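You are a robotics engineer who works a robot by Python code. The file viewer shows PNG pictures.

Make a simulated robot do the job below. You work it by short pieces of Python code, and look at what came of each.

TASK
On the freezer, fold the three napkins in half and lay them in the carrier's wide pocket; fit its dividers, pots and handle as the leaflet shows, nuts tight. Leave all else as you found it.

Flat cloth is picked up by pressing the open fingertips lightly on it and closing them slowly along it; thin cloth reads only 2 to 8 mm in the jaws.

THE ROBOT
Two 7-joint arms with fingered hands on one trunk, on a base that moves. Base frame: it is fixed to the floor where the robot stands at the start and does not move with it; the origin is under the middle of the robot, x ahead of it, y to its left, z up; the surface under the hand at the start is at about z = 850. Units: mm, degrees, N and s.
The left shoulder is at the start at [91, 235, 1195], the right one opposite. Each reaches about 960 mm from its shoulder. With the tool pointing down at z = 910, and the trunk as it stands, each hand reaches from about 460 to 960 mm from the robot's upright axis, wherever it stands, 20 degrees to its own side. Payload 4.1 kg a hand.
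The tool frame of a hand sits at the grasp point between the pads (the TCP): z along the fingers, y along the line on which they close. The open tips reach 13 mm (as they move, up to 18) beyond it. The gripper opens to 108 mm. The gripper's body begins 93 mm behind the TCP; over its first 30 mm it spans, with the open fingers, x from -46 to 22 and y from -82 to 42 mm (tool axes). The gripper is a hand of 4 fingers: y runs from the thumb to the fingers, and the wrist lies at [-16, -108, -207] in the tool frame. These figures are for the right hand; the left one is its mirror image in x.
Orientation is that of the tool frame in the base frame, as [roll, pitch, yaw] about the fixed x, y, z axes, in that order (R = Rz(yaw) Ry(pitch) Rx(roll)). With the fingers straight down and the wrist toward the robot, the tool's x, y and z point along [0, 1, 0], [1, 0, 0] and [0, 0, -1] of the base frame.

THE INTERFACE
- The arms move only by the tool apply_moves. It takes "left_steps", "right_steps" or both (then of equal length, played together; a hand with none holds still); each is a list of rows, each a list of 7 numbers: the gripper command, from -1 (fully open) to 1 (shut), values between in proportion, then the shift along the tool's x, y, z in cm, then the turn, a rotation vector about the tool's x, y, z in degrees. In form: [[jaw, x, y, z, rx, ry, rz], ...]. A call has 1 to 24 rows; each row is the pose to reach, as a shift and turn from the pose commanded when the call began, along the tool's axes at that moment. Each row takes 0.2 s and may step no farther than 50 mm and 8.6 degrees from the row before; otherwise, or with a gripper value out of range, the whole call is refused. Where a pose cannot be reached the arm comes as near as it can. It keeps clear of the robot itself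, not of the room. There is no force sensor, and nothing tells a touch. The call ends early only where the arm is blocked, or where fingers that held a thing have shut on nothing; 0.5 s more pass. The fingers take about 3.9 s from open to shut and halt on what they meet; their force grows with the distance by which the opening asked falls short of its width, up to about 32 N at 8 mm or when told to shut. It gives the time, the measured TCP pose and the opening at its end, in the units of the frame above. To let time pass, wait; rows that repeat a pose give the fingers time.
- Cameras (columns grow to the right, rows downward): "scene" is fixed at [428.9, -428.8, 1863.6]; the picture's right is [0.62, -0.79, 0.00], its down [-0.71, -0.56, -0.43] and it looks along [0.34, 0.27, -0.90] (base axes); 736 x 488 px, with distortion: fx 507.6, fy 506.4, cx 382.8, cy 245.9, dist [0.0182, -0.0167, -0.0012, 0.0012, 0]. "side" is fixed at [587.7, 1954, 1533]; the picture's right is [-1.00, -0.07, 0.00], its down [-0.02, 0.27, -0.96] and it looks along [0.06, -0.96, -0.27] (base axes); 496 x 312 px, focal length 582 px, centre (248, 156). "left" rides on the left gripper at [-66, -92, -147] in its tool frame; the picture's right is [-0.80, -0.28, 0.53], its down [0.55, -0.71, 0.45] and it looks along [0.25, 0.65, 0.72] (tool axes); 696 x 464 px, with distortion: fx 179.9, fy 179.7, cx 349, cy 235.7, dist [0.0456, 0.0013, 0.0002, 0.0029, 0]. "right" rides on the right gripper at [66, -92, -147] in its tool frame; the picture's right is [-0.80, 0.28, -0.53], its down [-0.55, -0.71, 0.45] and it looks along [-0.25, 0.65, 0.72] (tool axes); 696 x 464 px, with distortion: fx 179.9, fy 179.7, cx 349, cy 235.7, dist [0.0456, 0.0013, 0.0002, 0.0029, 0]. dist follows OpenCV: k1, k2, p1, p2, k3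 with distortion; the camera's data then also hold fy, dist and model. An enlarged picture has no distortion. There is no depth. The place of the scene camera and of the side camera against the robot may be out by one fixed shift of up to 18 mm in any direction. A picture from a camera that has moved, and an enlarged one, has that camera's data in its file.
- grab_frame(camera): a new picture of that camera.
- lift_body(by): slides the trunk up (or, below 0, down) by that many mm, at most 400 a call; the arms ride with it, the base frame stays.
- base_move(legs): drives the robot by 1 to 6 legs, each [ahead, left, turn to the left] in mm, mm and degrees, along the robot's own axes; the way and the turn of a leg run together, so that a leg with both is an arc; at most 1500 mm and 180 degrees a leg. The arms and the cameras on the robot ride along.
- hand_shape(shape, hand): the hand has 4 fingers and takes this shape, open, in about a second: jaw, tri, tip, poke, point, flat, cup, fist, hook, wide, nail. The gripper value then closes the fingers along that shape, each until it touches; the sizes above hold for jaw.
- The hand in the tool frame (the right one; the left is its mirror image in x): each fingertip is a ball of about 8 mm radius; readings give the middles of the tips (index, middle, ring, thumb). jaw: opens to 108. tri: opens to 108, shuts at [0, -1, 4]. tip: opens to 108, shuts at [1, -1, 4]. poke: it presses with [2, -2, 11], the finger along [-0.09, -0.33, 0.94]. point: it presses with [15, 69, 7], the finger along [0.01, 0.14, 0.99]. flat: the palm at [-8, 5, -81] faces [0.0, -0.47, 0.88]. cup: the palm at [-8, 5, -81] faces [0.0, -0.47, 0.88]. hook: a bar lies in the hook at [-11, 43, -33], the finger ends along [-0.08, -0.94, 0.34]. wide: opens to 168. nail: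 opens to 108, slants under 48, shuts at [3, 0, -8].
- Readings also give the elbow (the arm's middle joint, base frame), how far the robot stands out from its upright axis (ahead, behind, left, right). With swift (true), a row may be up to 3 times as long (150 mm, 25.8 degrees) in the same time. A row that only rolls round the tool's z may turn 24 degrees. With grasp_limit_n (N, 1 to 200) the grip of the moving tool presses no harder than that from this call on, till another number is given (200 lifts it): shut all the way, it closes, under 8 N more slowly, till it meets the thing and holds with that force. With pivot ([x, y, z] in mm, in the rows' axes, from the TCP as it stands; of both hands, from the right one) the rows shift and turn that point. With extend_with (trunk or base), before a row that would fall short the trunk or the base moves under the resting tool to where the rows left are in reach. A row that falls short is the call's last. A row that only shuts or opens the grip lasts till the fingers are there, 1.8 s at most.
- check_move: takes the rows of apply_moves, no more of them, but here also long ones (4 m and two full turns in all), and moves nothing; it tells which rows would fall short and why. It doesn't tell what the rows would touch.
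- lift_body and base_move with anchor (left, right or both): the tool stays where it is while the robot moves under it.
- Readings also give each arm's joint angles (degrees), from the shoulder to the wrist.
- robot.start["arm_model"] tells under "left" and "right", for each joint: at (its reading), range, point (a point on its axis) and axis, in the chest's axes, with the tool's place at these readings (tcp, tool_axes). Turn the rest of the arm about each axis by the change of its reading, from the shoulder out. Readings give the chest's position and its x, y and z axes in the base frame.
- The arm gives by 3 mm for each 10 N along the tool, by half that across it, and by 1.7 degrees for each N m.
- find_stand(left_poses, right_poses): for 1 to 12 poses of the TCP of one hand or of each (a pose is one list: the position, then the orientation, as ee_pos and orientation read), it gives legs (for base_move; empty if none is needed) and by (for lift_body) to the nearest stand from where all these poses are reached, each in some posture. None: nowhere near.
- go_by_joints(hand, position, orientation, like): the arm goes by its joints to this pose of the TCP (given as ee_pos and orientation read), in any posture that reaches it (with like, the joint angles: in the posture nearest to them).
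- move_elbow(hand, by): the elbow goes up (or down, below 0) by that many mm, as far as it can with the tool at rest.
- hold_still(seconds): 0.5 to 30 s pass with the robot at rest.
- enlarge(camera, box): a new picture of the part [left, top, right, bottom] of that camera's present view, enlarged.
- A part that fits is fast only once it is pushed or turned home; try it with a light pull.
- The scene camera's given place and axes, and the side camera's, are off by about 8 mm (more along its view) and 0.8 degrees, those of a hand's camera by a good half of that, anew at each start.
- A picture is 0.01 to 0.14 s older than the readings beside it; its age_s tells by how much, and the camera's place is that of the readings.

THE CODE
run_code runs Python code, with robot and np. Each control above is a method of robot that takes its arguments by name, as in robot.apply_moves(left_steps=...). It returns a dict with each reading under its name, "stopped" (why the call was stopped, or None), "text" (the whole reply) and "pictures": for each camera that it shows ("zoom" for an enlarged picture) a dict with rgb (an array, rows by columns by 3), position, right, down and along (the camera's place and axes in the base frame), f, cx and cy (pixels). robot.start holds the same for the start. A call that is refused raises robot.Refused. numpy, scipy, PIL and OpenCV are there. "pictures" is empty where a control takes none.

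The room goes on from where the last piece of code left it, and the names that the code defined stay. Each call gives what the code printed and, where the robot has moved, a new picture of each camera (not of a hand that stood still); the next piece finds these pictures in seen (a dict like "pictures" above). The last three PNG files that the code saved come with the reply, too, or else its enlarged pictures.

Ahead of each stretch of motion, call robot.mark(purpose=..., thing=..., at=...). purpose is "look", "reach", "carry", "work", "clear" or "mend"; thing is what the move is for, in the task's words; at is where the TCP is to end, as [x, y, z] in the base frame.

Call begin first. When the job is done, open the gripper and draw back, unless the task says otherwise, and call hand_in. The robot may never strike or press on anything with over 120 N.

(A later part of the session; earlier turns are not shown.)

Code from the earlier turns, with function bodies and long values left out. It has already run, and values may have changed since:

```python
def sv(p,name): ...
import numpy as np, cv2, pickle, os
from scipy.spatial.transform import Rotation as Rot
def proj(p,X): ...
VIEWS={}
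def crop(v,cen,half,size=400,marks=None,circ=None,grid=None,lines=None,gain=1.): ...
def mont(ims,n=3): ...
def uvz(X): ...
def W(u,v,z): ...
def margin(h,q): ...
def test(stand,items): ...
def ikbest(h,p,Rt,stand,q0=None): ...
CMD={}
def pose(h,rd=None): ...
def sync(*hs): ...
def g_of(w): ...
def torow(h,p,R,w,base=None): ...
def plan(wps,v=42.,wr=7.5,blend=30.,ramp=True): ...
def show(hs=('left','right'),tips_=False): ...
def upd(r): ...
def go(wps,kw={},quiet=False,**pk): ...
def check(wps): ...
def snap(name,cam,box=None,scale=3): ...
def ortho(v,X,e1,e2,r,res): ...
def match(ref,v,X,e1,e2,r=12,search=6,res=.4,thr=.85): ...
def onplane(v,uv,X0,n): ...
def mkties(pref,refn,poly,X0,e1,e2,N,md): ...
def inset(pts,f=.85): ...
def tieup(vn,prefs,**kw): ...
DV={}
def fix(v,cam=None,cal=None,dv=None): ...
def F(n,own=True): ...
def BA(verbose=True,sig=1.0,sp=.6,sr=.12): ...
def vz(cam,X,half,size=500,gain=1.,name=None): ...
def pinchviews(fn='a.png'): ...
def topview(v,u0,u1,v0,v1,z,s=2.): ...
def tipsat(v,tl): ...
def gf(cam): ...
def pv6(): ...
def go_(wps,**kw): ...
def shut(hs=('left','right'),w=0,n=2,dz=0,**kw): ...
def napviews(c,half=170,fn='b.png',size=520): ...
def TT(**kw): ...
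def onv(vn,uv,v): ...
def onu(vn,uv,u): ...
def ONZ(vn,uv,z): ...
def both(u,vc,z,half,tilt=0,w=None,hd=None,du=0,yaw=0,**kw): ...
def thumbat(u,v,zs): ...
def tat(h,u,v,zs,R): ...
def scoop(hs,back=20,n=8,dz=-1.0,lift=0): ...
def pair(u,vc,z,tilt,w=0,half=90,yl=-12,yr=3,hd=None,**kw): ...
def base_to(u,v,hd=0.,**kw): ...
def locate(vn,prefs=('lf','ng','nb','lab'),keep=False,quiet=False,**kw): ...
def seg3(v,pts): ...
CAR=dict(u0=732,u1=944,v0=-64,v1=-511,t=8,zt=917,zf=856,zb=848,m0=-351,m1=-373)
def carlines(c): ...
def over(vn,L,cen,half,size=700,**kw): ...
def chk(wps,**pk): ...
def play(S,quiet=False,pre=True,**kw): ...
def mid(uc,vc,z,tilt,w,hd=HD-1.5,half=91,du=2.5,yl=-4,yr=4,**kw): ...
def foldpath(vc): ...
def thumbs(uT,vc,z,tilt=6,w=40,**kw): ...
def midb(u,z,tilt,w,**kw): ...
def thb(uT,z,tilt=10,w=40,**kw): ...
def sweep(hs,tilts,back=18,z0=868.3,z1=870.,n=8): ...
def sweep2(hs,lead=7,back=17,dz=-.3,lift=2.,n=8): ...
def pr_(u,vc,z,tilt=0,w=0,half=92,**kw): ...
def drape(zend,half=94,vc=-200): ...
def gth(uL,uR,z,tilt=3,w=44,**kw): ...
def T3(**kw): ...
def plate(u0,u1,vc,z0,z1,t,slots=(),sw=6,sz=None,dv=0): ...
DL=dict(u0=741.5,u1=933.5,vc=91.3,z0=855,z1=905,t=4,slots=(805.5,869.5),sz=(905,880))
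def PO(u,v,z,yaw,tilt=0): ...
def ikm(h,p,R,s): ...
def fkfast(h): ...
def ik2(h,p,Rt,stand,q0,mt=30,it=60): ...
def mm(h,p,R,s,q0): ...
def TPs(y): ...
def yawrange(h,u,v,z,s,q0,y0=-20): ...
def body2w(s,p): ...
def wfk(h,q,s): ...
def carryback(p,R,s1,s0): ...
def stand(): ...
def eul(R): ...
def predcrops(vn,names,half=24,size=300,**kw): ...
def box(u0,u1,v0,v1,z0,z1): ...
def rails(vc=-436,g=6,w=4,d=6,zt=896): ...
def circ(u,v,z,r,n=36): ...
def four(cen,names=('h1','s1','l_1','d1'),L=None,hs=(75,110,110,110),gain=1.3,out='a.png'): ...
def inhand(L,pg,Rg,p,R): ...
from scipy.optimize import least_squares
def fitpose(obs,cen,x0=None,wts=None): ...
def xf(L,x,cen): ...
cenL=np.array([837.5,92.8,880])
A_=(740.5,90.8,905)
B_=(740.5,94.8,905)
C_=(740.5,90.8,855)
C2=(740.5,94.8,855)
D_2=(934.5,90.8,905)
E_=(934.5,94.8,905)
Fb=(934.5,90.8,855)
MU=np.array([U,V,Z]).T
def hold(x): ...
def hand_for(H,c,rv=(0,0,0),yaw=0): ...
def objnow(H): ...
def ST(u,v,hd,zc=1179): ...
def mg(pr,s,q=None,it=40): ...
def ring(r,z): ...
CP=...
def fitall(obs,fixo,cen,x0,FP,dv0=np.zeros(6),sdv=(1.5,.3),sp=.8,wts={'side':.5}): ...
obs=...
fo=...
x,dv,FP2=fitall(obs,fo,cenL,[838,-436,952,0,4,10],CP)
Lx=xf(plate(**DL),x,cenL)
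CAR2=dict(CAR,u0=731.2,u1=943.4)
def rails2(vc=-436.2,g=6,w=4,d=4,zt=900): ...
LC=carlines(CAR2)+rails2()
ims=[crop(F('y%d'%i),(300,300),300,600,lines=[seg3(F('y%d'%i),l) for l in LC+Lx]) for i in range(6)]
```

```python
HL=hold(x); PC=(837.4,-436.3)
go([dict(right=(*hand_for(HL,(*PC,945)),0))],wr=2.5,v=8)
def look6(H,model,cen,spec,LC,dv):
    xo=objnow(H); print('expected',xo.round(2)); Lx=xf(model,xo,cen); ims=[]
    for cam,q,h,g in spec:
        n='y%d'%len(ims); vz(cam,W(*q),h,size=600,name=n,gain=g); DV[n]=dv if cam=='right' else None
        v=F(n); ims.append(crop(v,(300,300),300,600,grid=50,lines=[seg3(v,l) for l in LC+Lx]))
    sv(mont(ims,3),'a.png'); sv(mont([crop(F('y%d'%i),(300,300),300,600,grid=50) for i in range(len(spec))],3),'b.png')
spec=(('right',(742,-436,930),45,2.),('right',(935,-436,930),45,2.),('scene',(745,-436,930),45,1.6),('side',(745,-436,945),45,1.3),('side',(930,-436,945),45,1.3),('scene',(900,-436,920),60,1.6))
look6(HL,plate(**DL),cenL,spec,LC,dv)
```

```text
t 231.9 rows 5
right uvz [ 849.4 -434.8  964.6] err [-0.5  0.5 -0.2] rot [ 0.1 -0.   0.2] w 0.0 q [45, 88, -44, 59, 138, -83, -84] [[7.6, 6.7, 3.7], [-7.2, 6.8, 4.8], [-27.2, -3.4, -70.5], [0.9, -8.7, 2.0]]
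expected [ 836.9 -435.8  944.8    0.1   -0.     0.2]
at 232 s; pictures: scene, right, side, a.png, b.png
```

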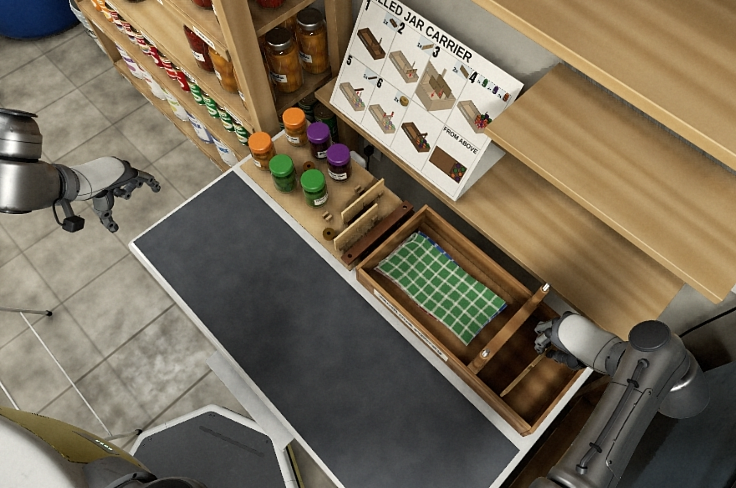

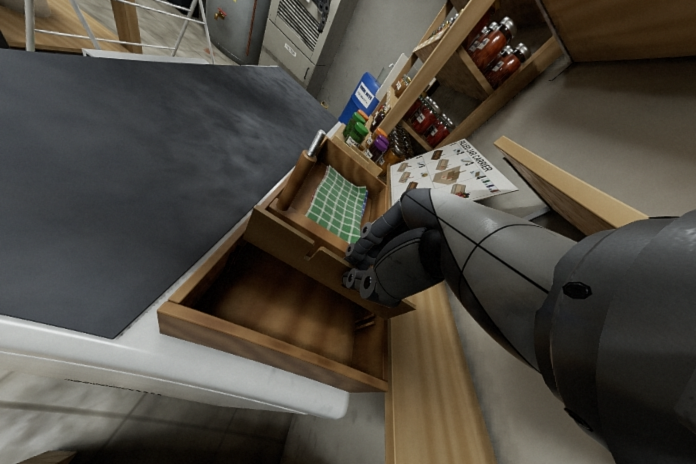

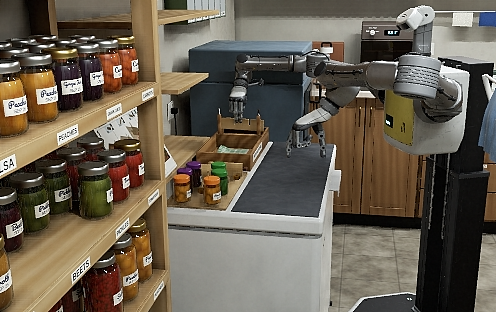

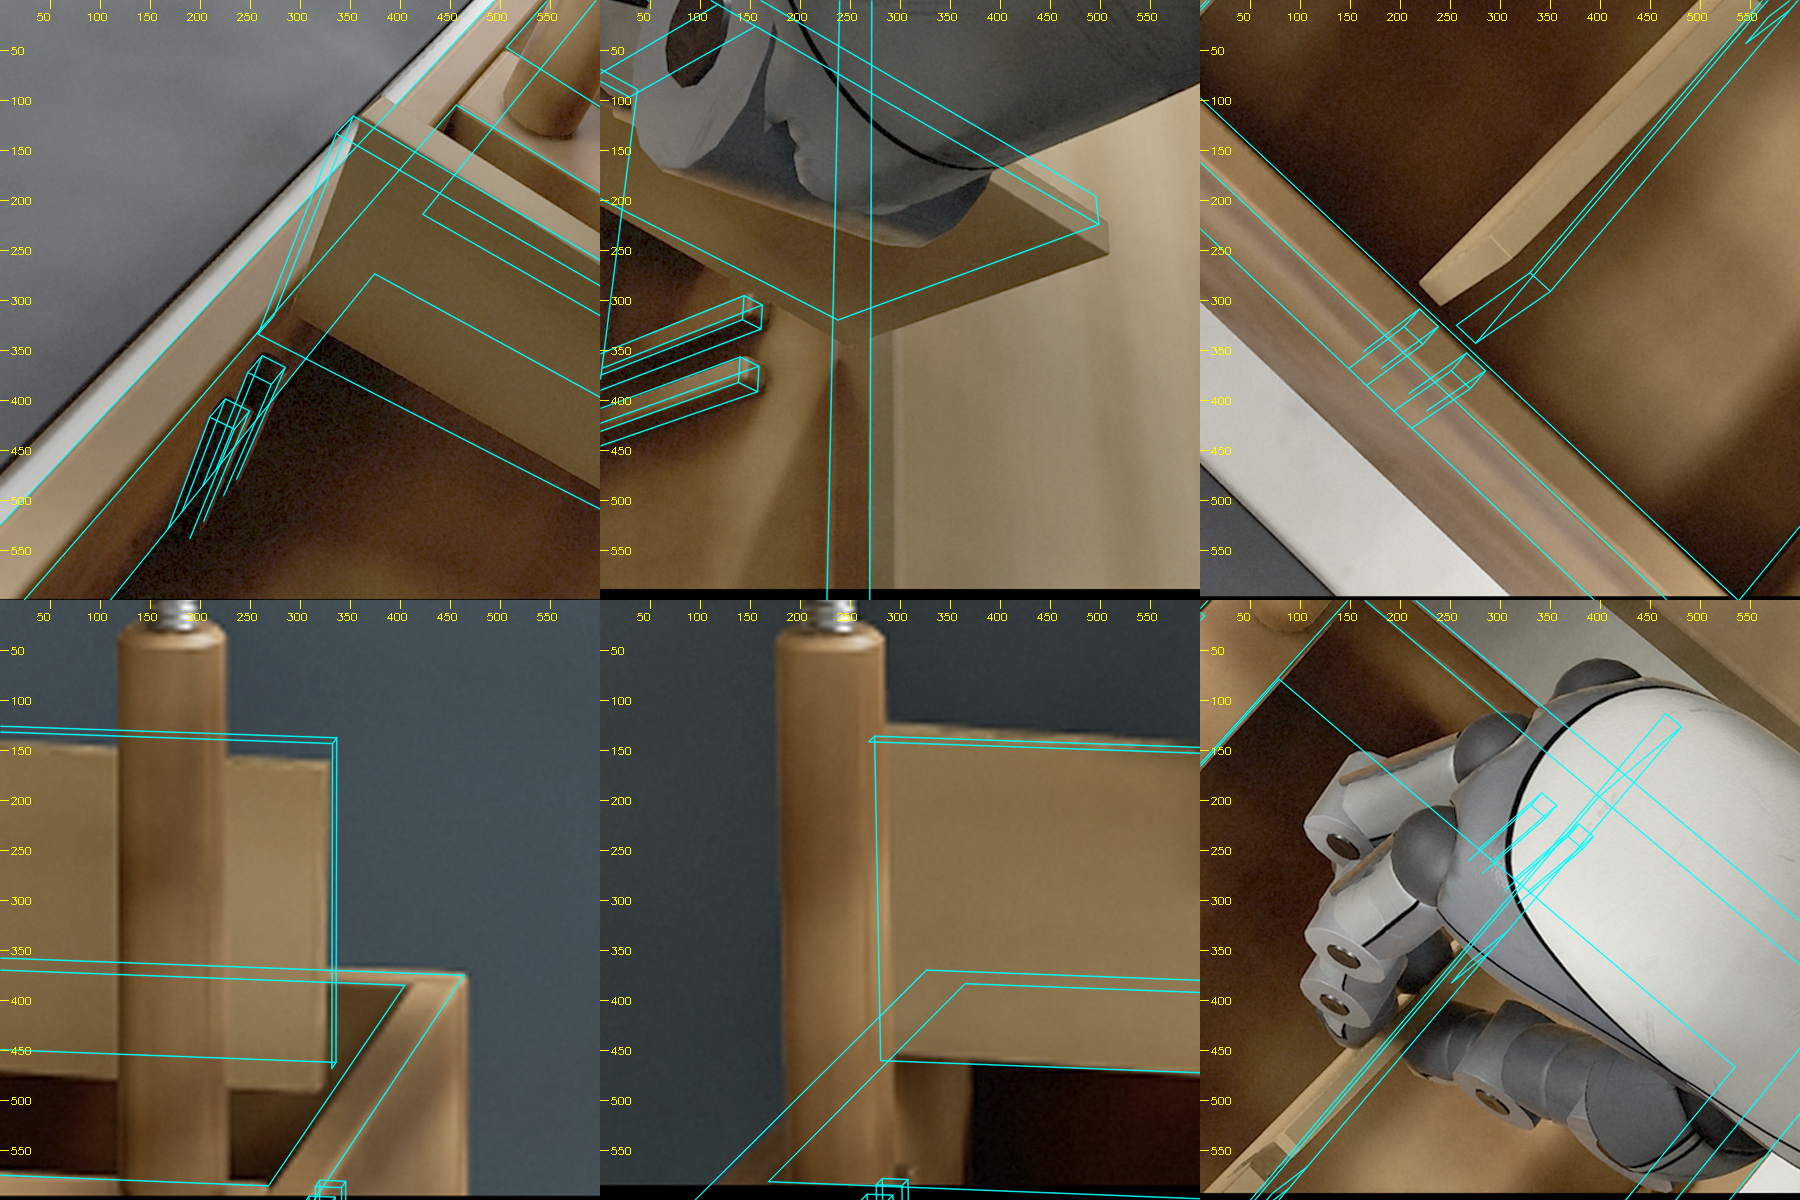

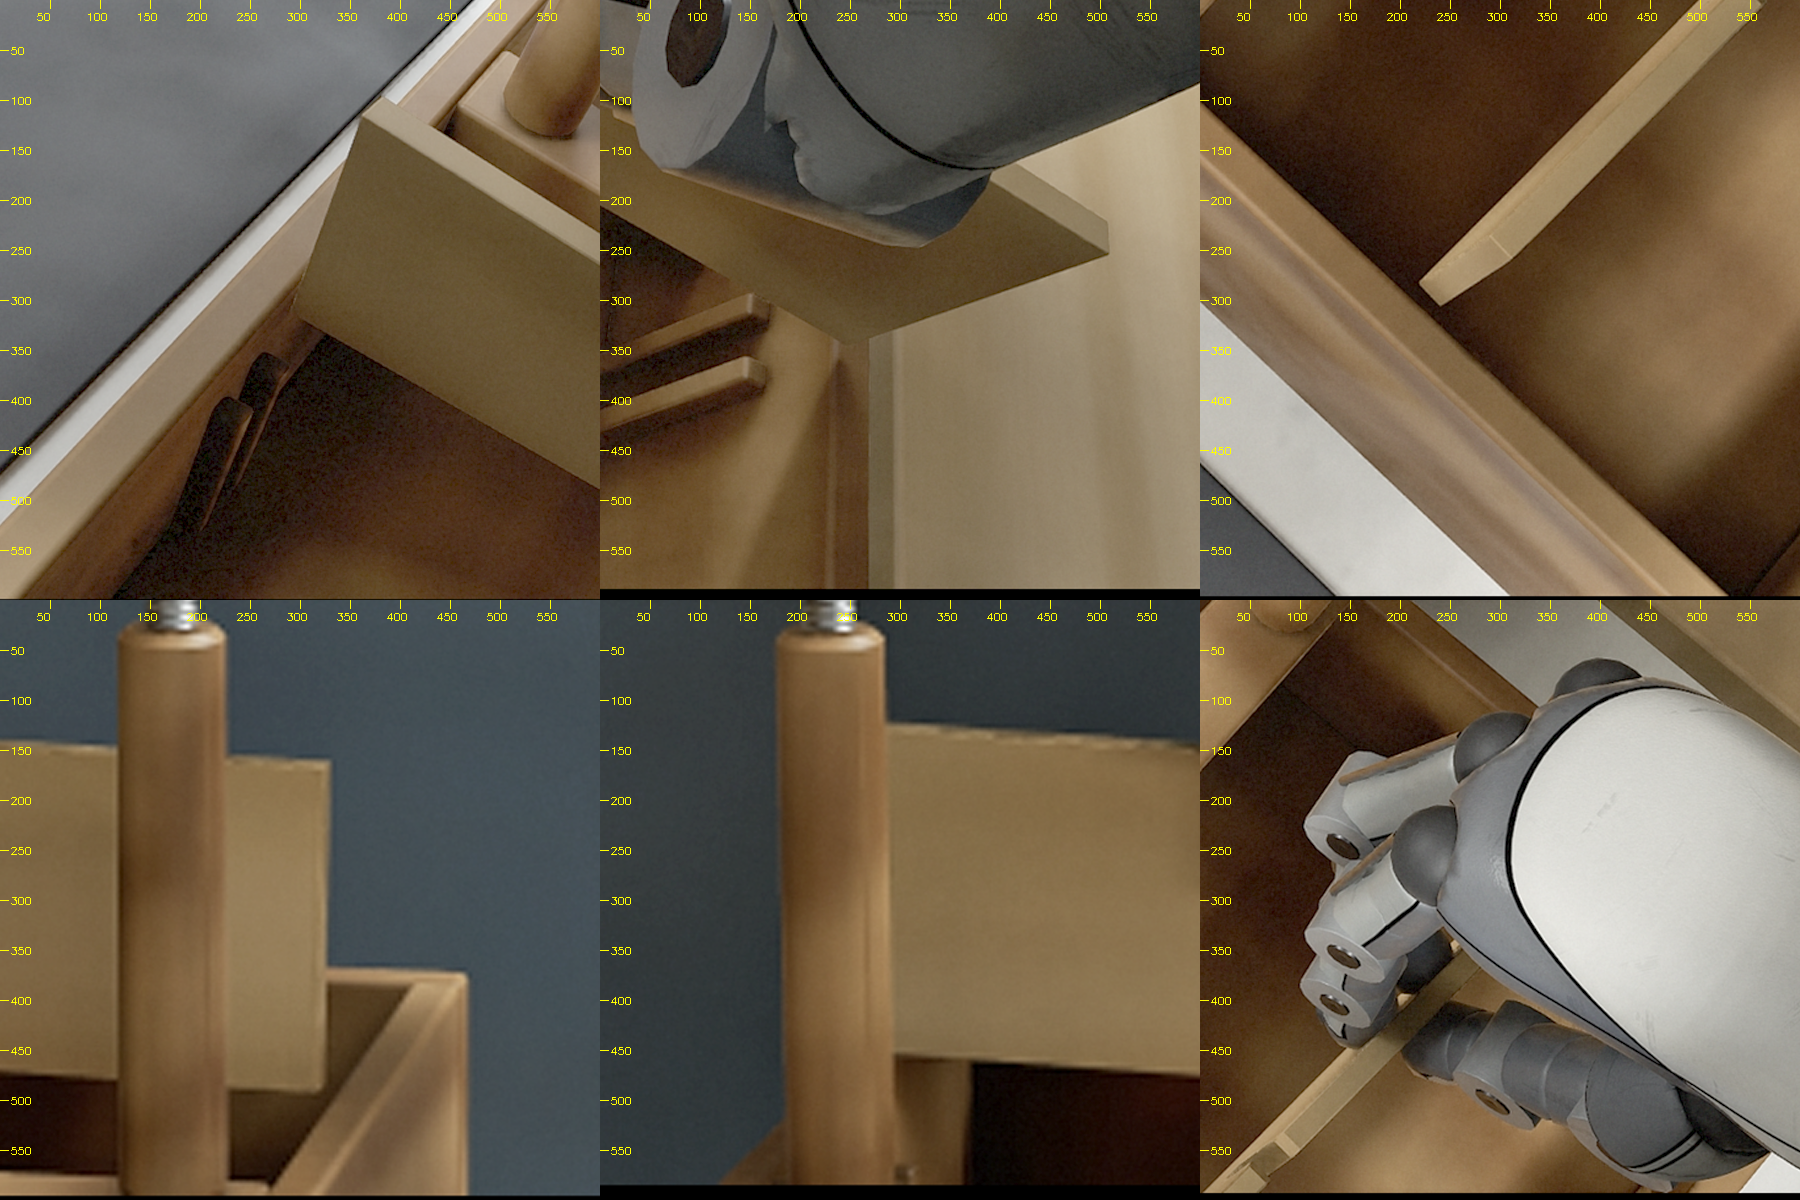

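```python
CP.update({k:tuple(v) for k,v in FP2.items()})
RP=dict(rf1=(933.4,-431.2,900),rf2=(933.4,-441.2,900),rn1=(741.2,-431.2,900),rn2=(741.2,-441.2,900)); CP.update(RP)
obs=[('y0',B_,(381,95)),('y0',A_,(364,113)),('y0',C_,(294,314)),('y1',D_2,(509,254)),('y1',E_,(507,222)),('y1',Fb,(248,345)),
('y2',B_,(290,236)),('y2',A_,(310,257)),('y2',C2,(218,284)),('y2',C_,(240,306)),('y3',A_,(331,160)),('y3',C2,(322,492))]
fo=[('y1','rf1',(158,309)),('y1','rf2',(154,371)),('y0','rn1',(267,365)),('y0','rn2',(232,410))]
x,dv,_=fitall(obs,fo,cenL,[838,-436,945,0,0,-3],CP,dv0=dv,sdv=(.7,.2),sp=.6)
Lx=xf(plate(**DL),x,cenL); print([np.round(q,1).tolist() for q in (Lx[1][1],Lx[1][2],Lx[2][1])])
```

```text
pose [ 837.4 -434.2  944.1    0.6   -1.    -3.4] dv [ 1.  -0.7  0.5] [ 0.   0.1 -0.1]
res [[0.2, 0.3], [0.1, -0.0], [-0.3, -0.6], [0.1, -0.3], [0.1, 0.2], [-0.1, 0.0], [0.0, 0.2], [-0.1, 0.1], [0.4, 0.4], [-0.3, -0.1], [-0.3, 0.2], [-0.6, 0.2], [-0.1, 0.0], [-0.1, 0.0], [0.0, 0.2], [-0.0, 0.2]]
{'rf1': [933.6, -431.1, 900.3], 'rf2': [933.6, -441.1, 900.2], 'rn1': [740.8, -430.8, 900.3], 'rn2': [741.0, -440.8, 900.2]}
[[741.2, -426.2, 917.5], [740.9, -430.2, 917.5], [934.6, -441.7, 920.7]]
at 232 s; pictures: none, as the robot has not moved
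```

```python
def hold_c(x):
    """object pose against the COMMANDED tool pose (takes in the small steady error)"""
    p,R=CMD['right']; Ro=MU@Rot.from_rotvec(np.radians(x[3:])).as_matrix(); return R.T@(W(*x[:3])-p),R.T@Ro
HL=hold(x); HC=hold_c(x); PC=(837.3,-436.1)
go([dict(right=(*hand_for(HC,(*PC,928.5)),0))],wr=1.2,v=5)
spec=(('right',(742,-436,922),40,2.2),('right',(935,-436,922),40,2.),('scene',(750,-436,925),40,1.6),('side',(745,-436,935),45,1.3),('side',(930,-436,935),45,1.3),('scene',(900,-436,920),60,1.6))
look6(HL,plate(**DL),cenL,spec,LC,dv)
```

```text
t 233.4 rows 5
right uvz [ 849.7 -434.9  948.7] err [-0.5  1.3 -0.3] rot [ 0.2  0.1 -0. ] w 0.0 q [46, 84, -44, 55, 135, -87, -87] [[10.6, 6.1, 3.7], [-7.2, 6.8, 4.8], [-27.2, -3.4, -70.5], [0.9, -8.7, 2.0]]
expected [ 837.4 -435.2  928.4    0.     0.1   -0.2]
at 233 s; pictures: scene, right, side, a.png, b.png
```

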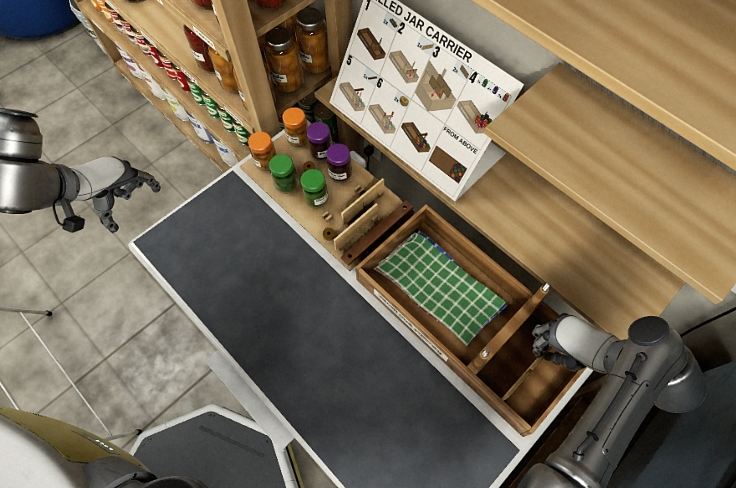

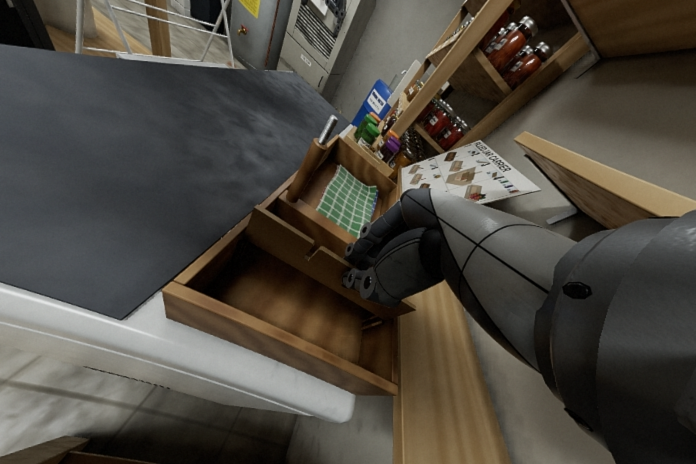

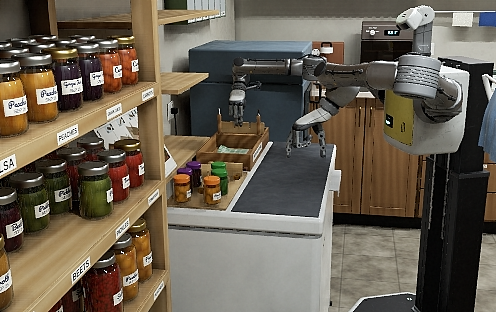

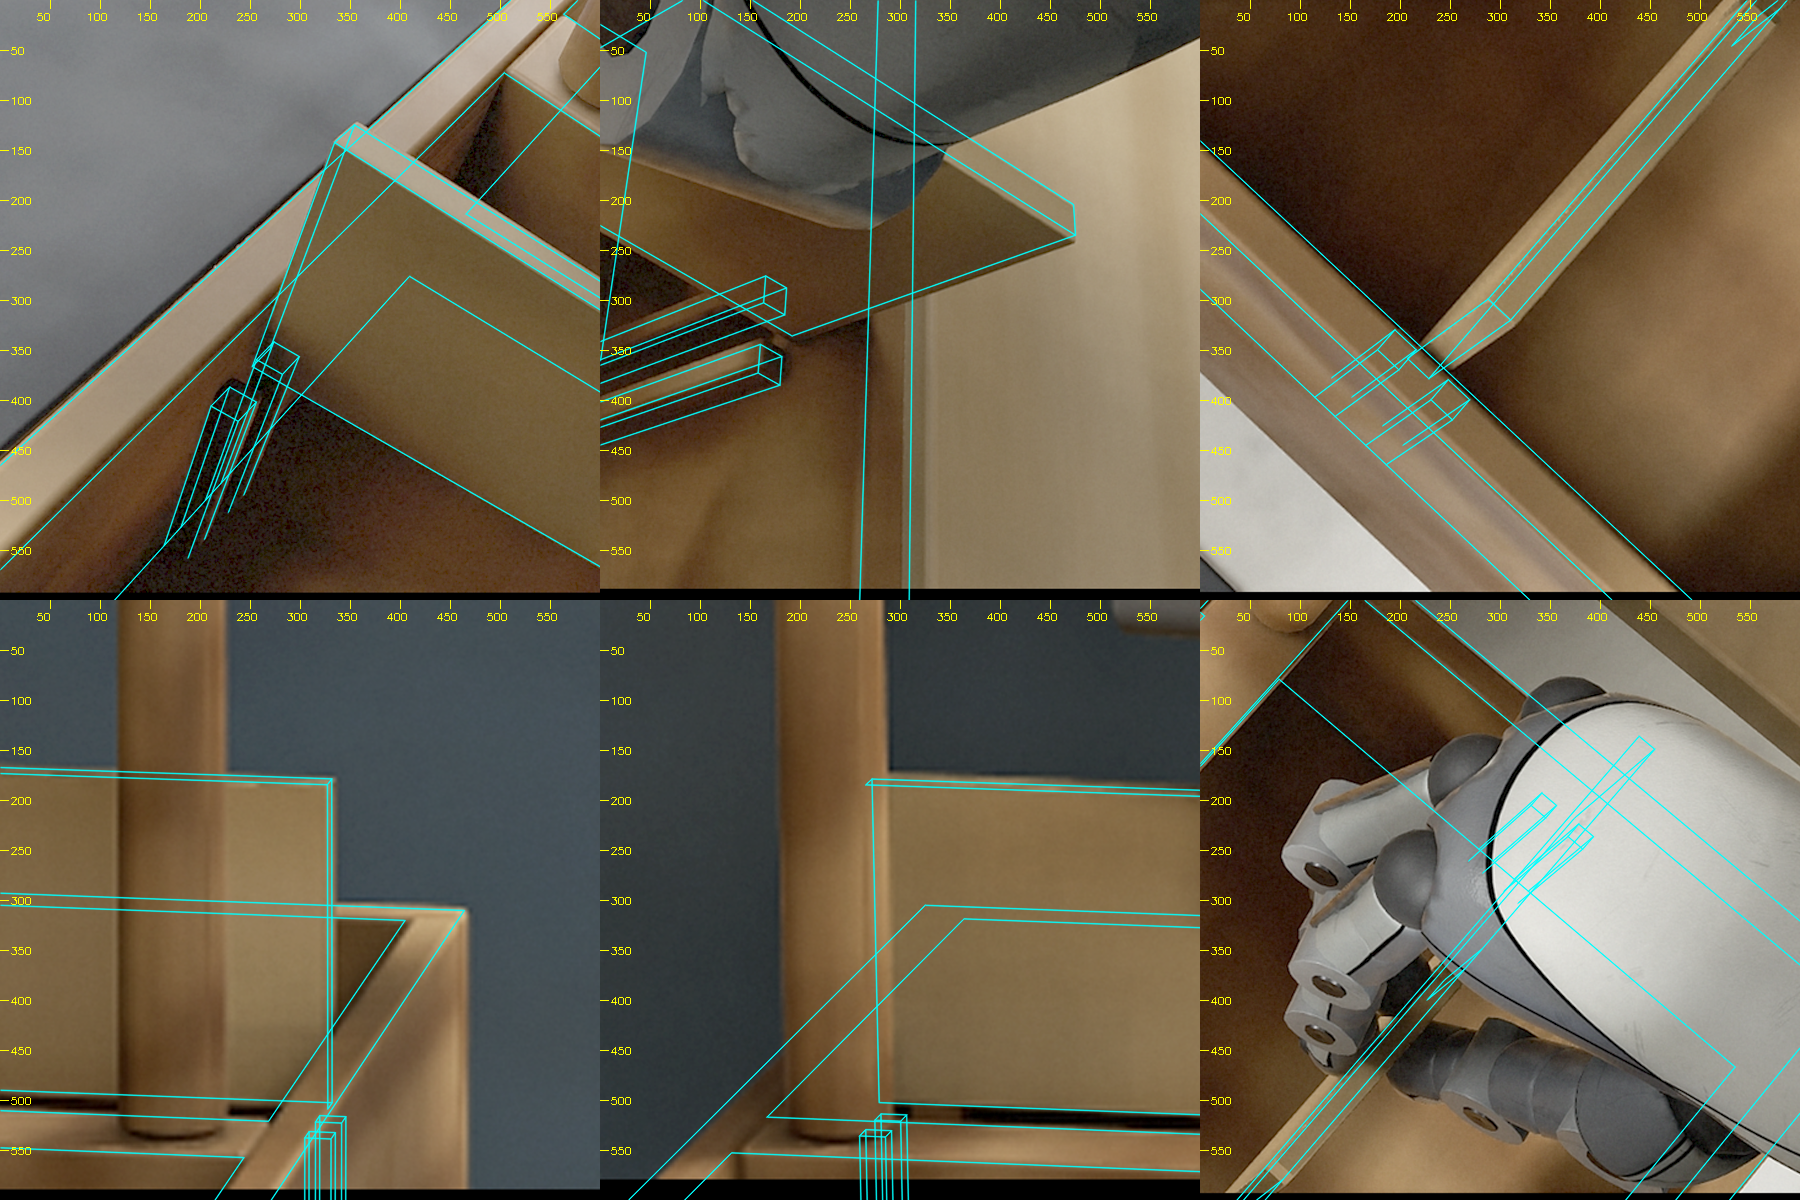

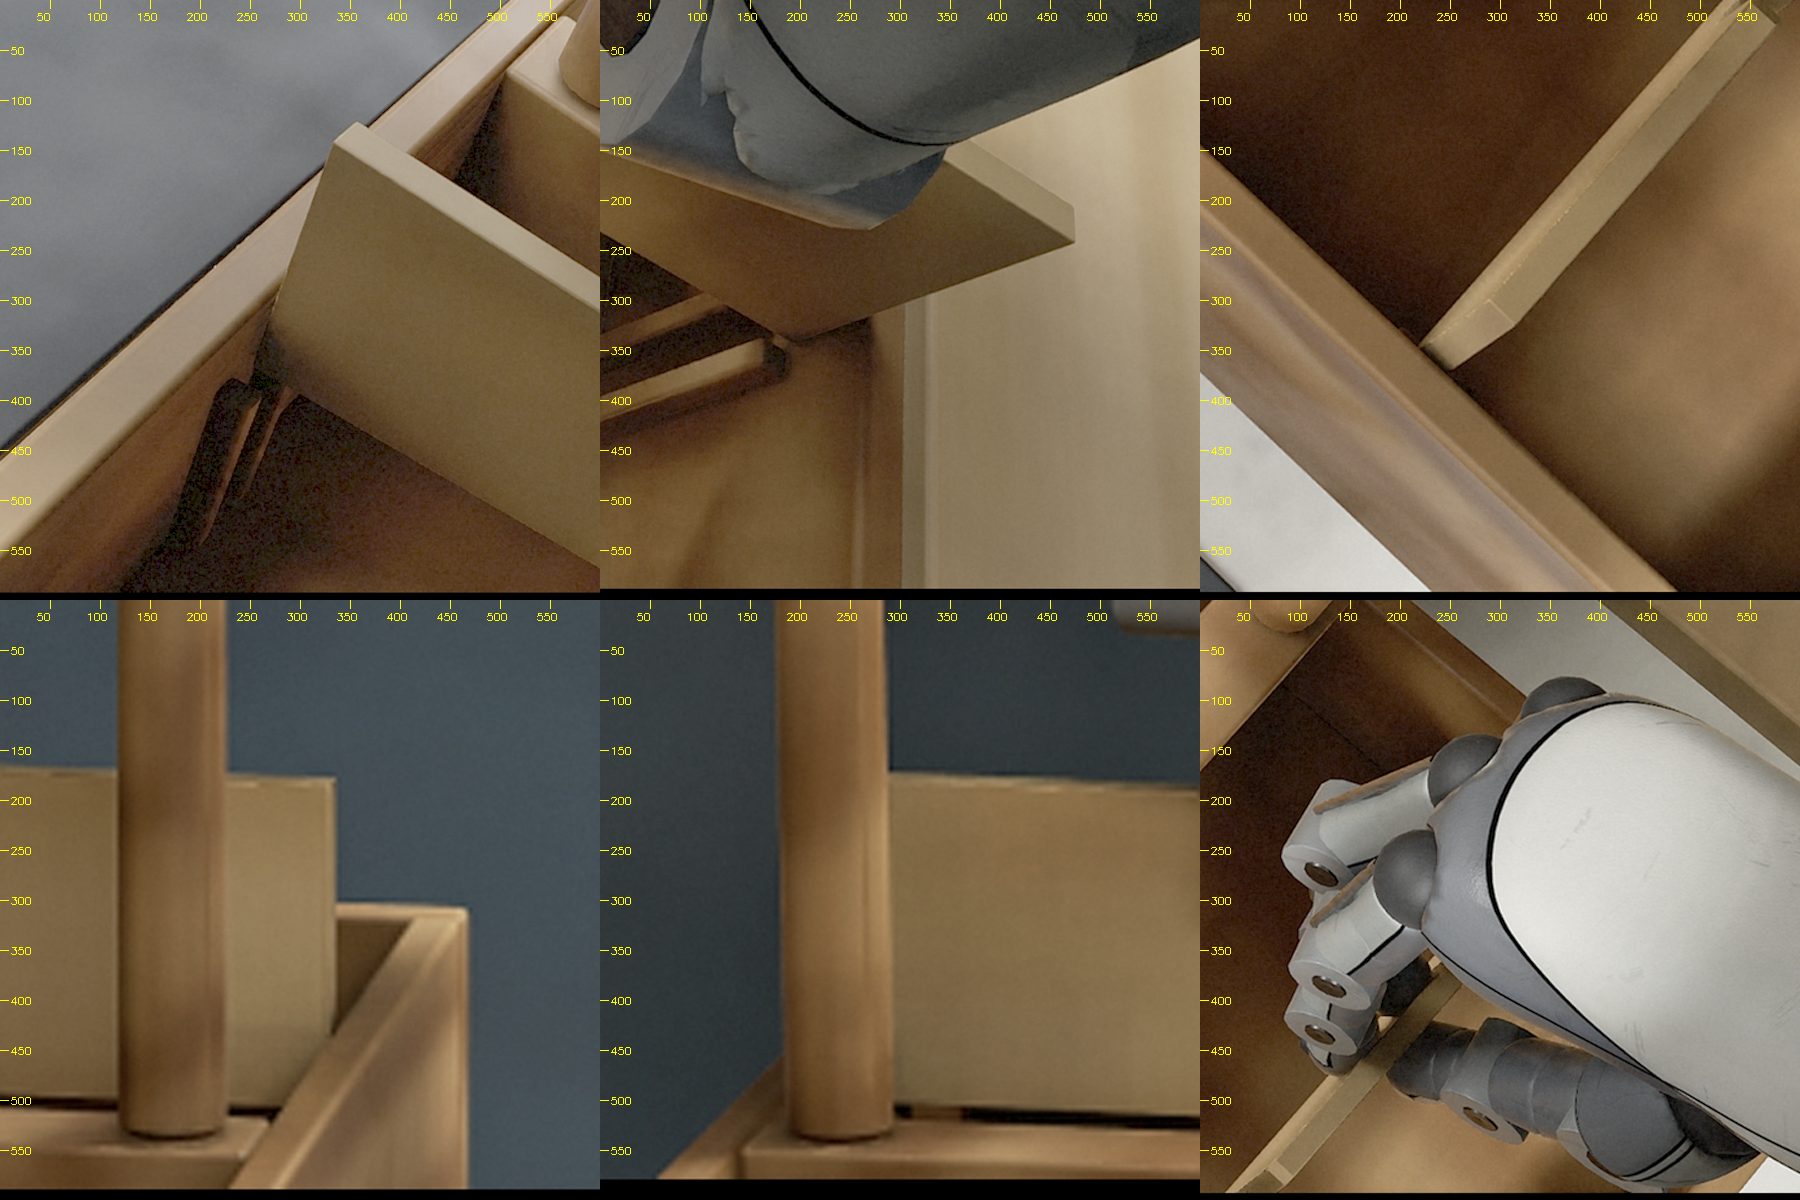

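```python
PC=(837.3,-436.6)
go([dict(right=(*hand_for(HC,(*PC,916)),0))],wr=1.2,v=4)
spec=(('right',(742,-436,910),40,2.4),('right',(935,-436,910),40,2.),('scene',(750,-436,925),40,1.6))
look6(HL,plate(**DL),cenL,spec,LC,dv)
```

```text
t 234.9 rows 5
right uvz [ 849.5 -436.2  936. ] err [-0.7  0.6 -0.5] rot [ 0.2  0.1 -0.1] w 0.0 q [45, 84, -44, 55, 135, -86, -88] [[11.0, 5.3, 4.4], [-8.6, 6.0, 3.7], [-27.2, -3.4, -70.5], [0.9, -8.7, 2.0]]
expected [ 837.1 -436.4  915.7    0.     0.1   -0.3]
at 235 s; pictures: scene, right, side, a.png, b.png
```

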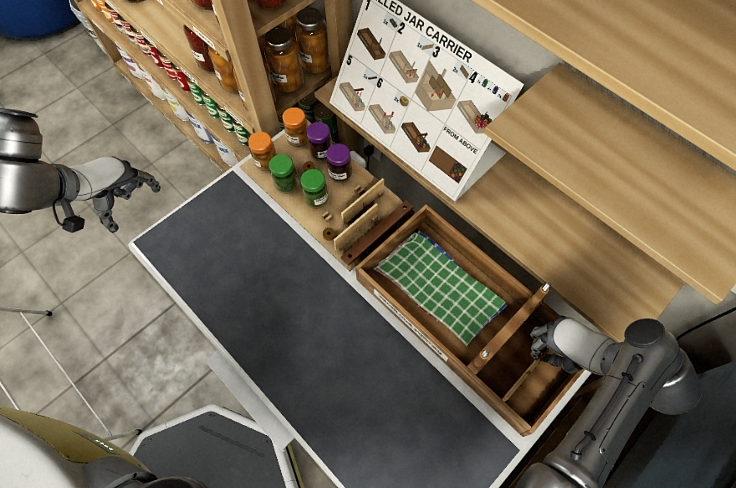

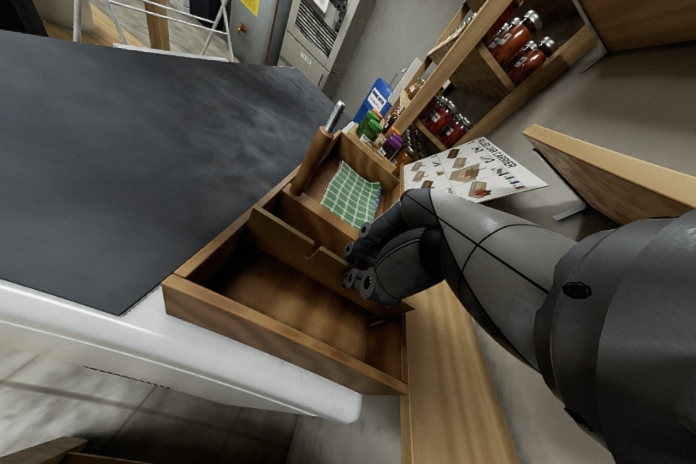

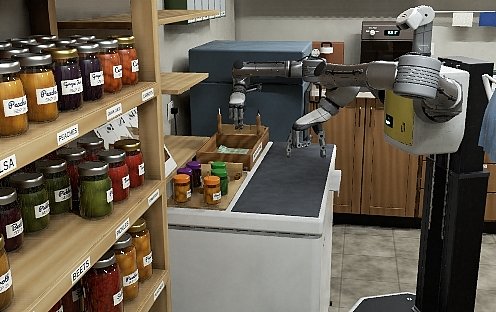

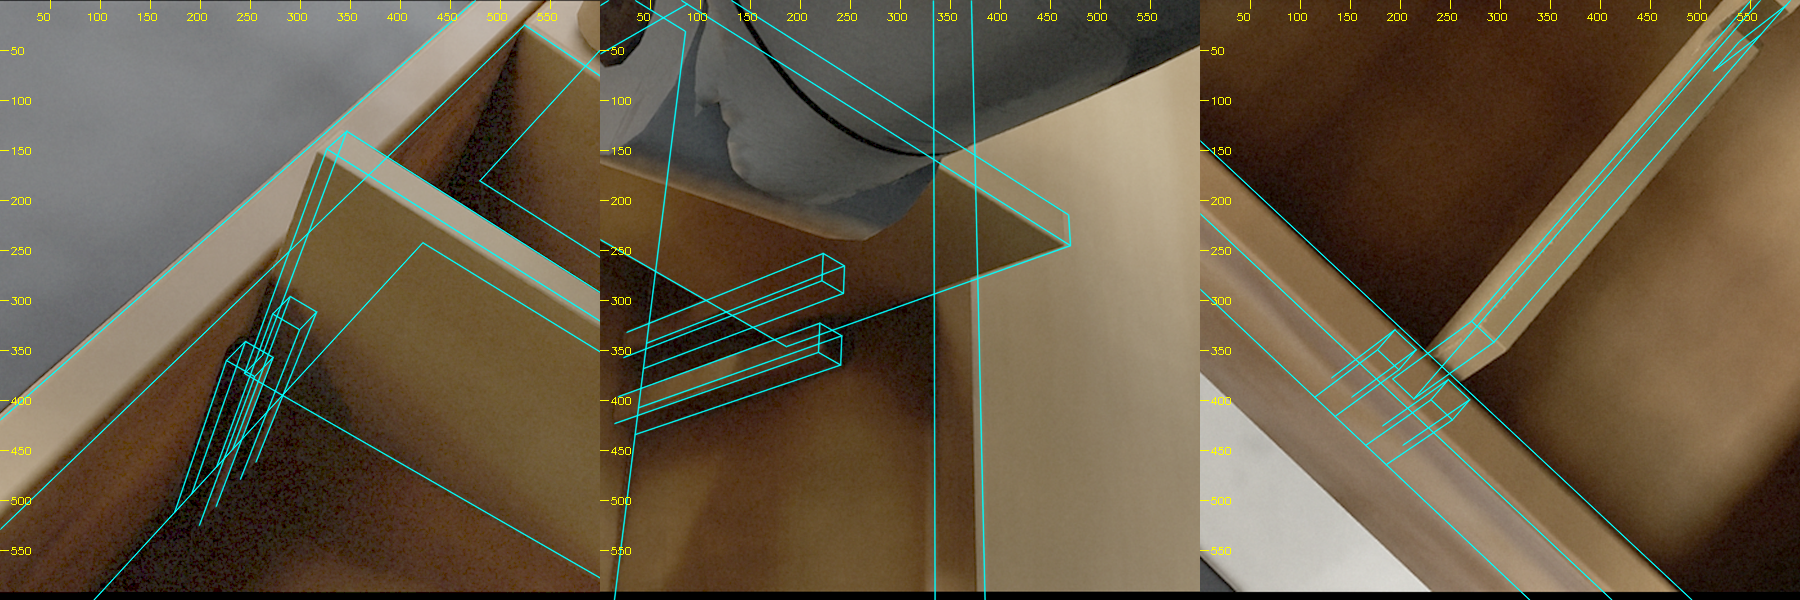

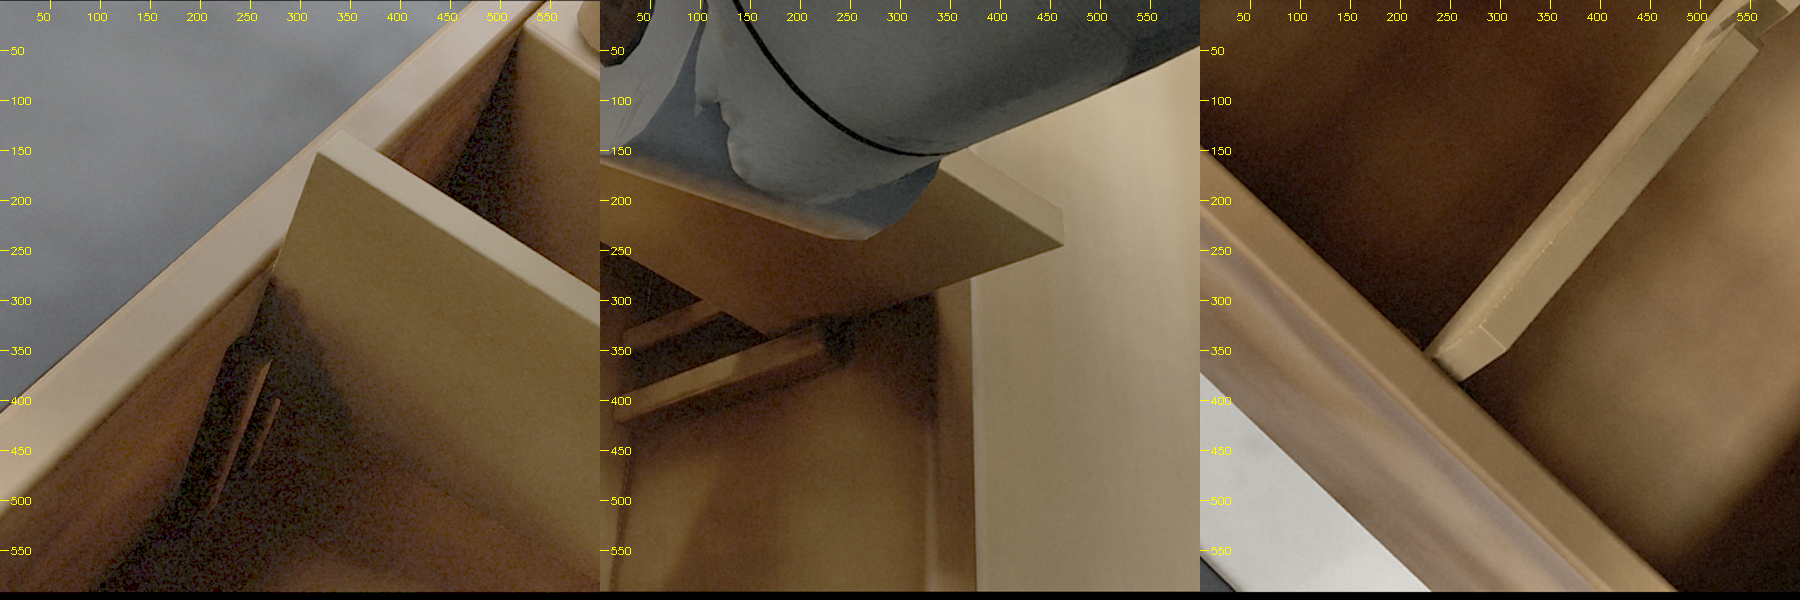

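```python
robot.mark(purpose='work',thing='long divider',at=hand_for(HC,(*PC,880))[0].tolist())
PC=(837.6,-436.6)
go([dict(right=(*hand_for(HC,(*PC,886)),0),v=9,b=0),dict(right=(*hand_for(HC,(*PC,879)),0),v=4)])
spec=(('right',(742,-436,895),40,2.4),('right',(935,-436,895),40,2.),('scene',(760,-436,905),50,1.6),('right',(820,-436,875),60,2.2),('right',(890,-436,865),50,2.2),('scene',(860,-436,905),70,1.6))
look6(HL,plate(**DL),cenL,spec,LC,dv)
```

```text
t 236.8 rows 7
right uvz [ 849.9 -435.9  902.3] err [-0.7  0.8  2.8] rot [ 0.3  0.  -0.1] w 0.0 q [43, 81, -43, 52, 134, -85, -90] [[11.0, 5.3, 4.4], [-8.6, 6.0, 3.7], [-27.2, -3.4, -70.5], [0.9, -8.7, 2.0]]
expected [ 837.5 -436.1  882.     0.1    0.1   -0.3]
at 237 s; pictures: scene, right, side, a.png, b.png
```

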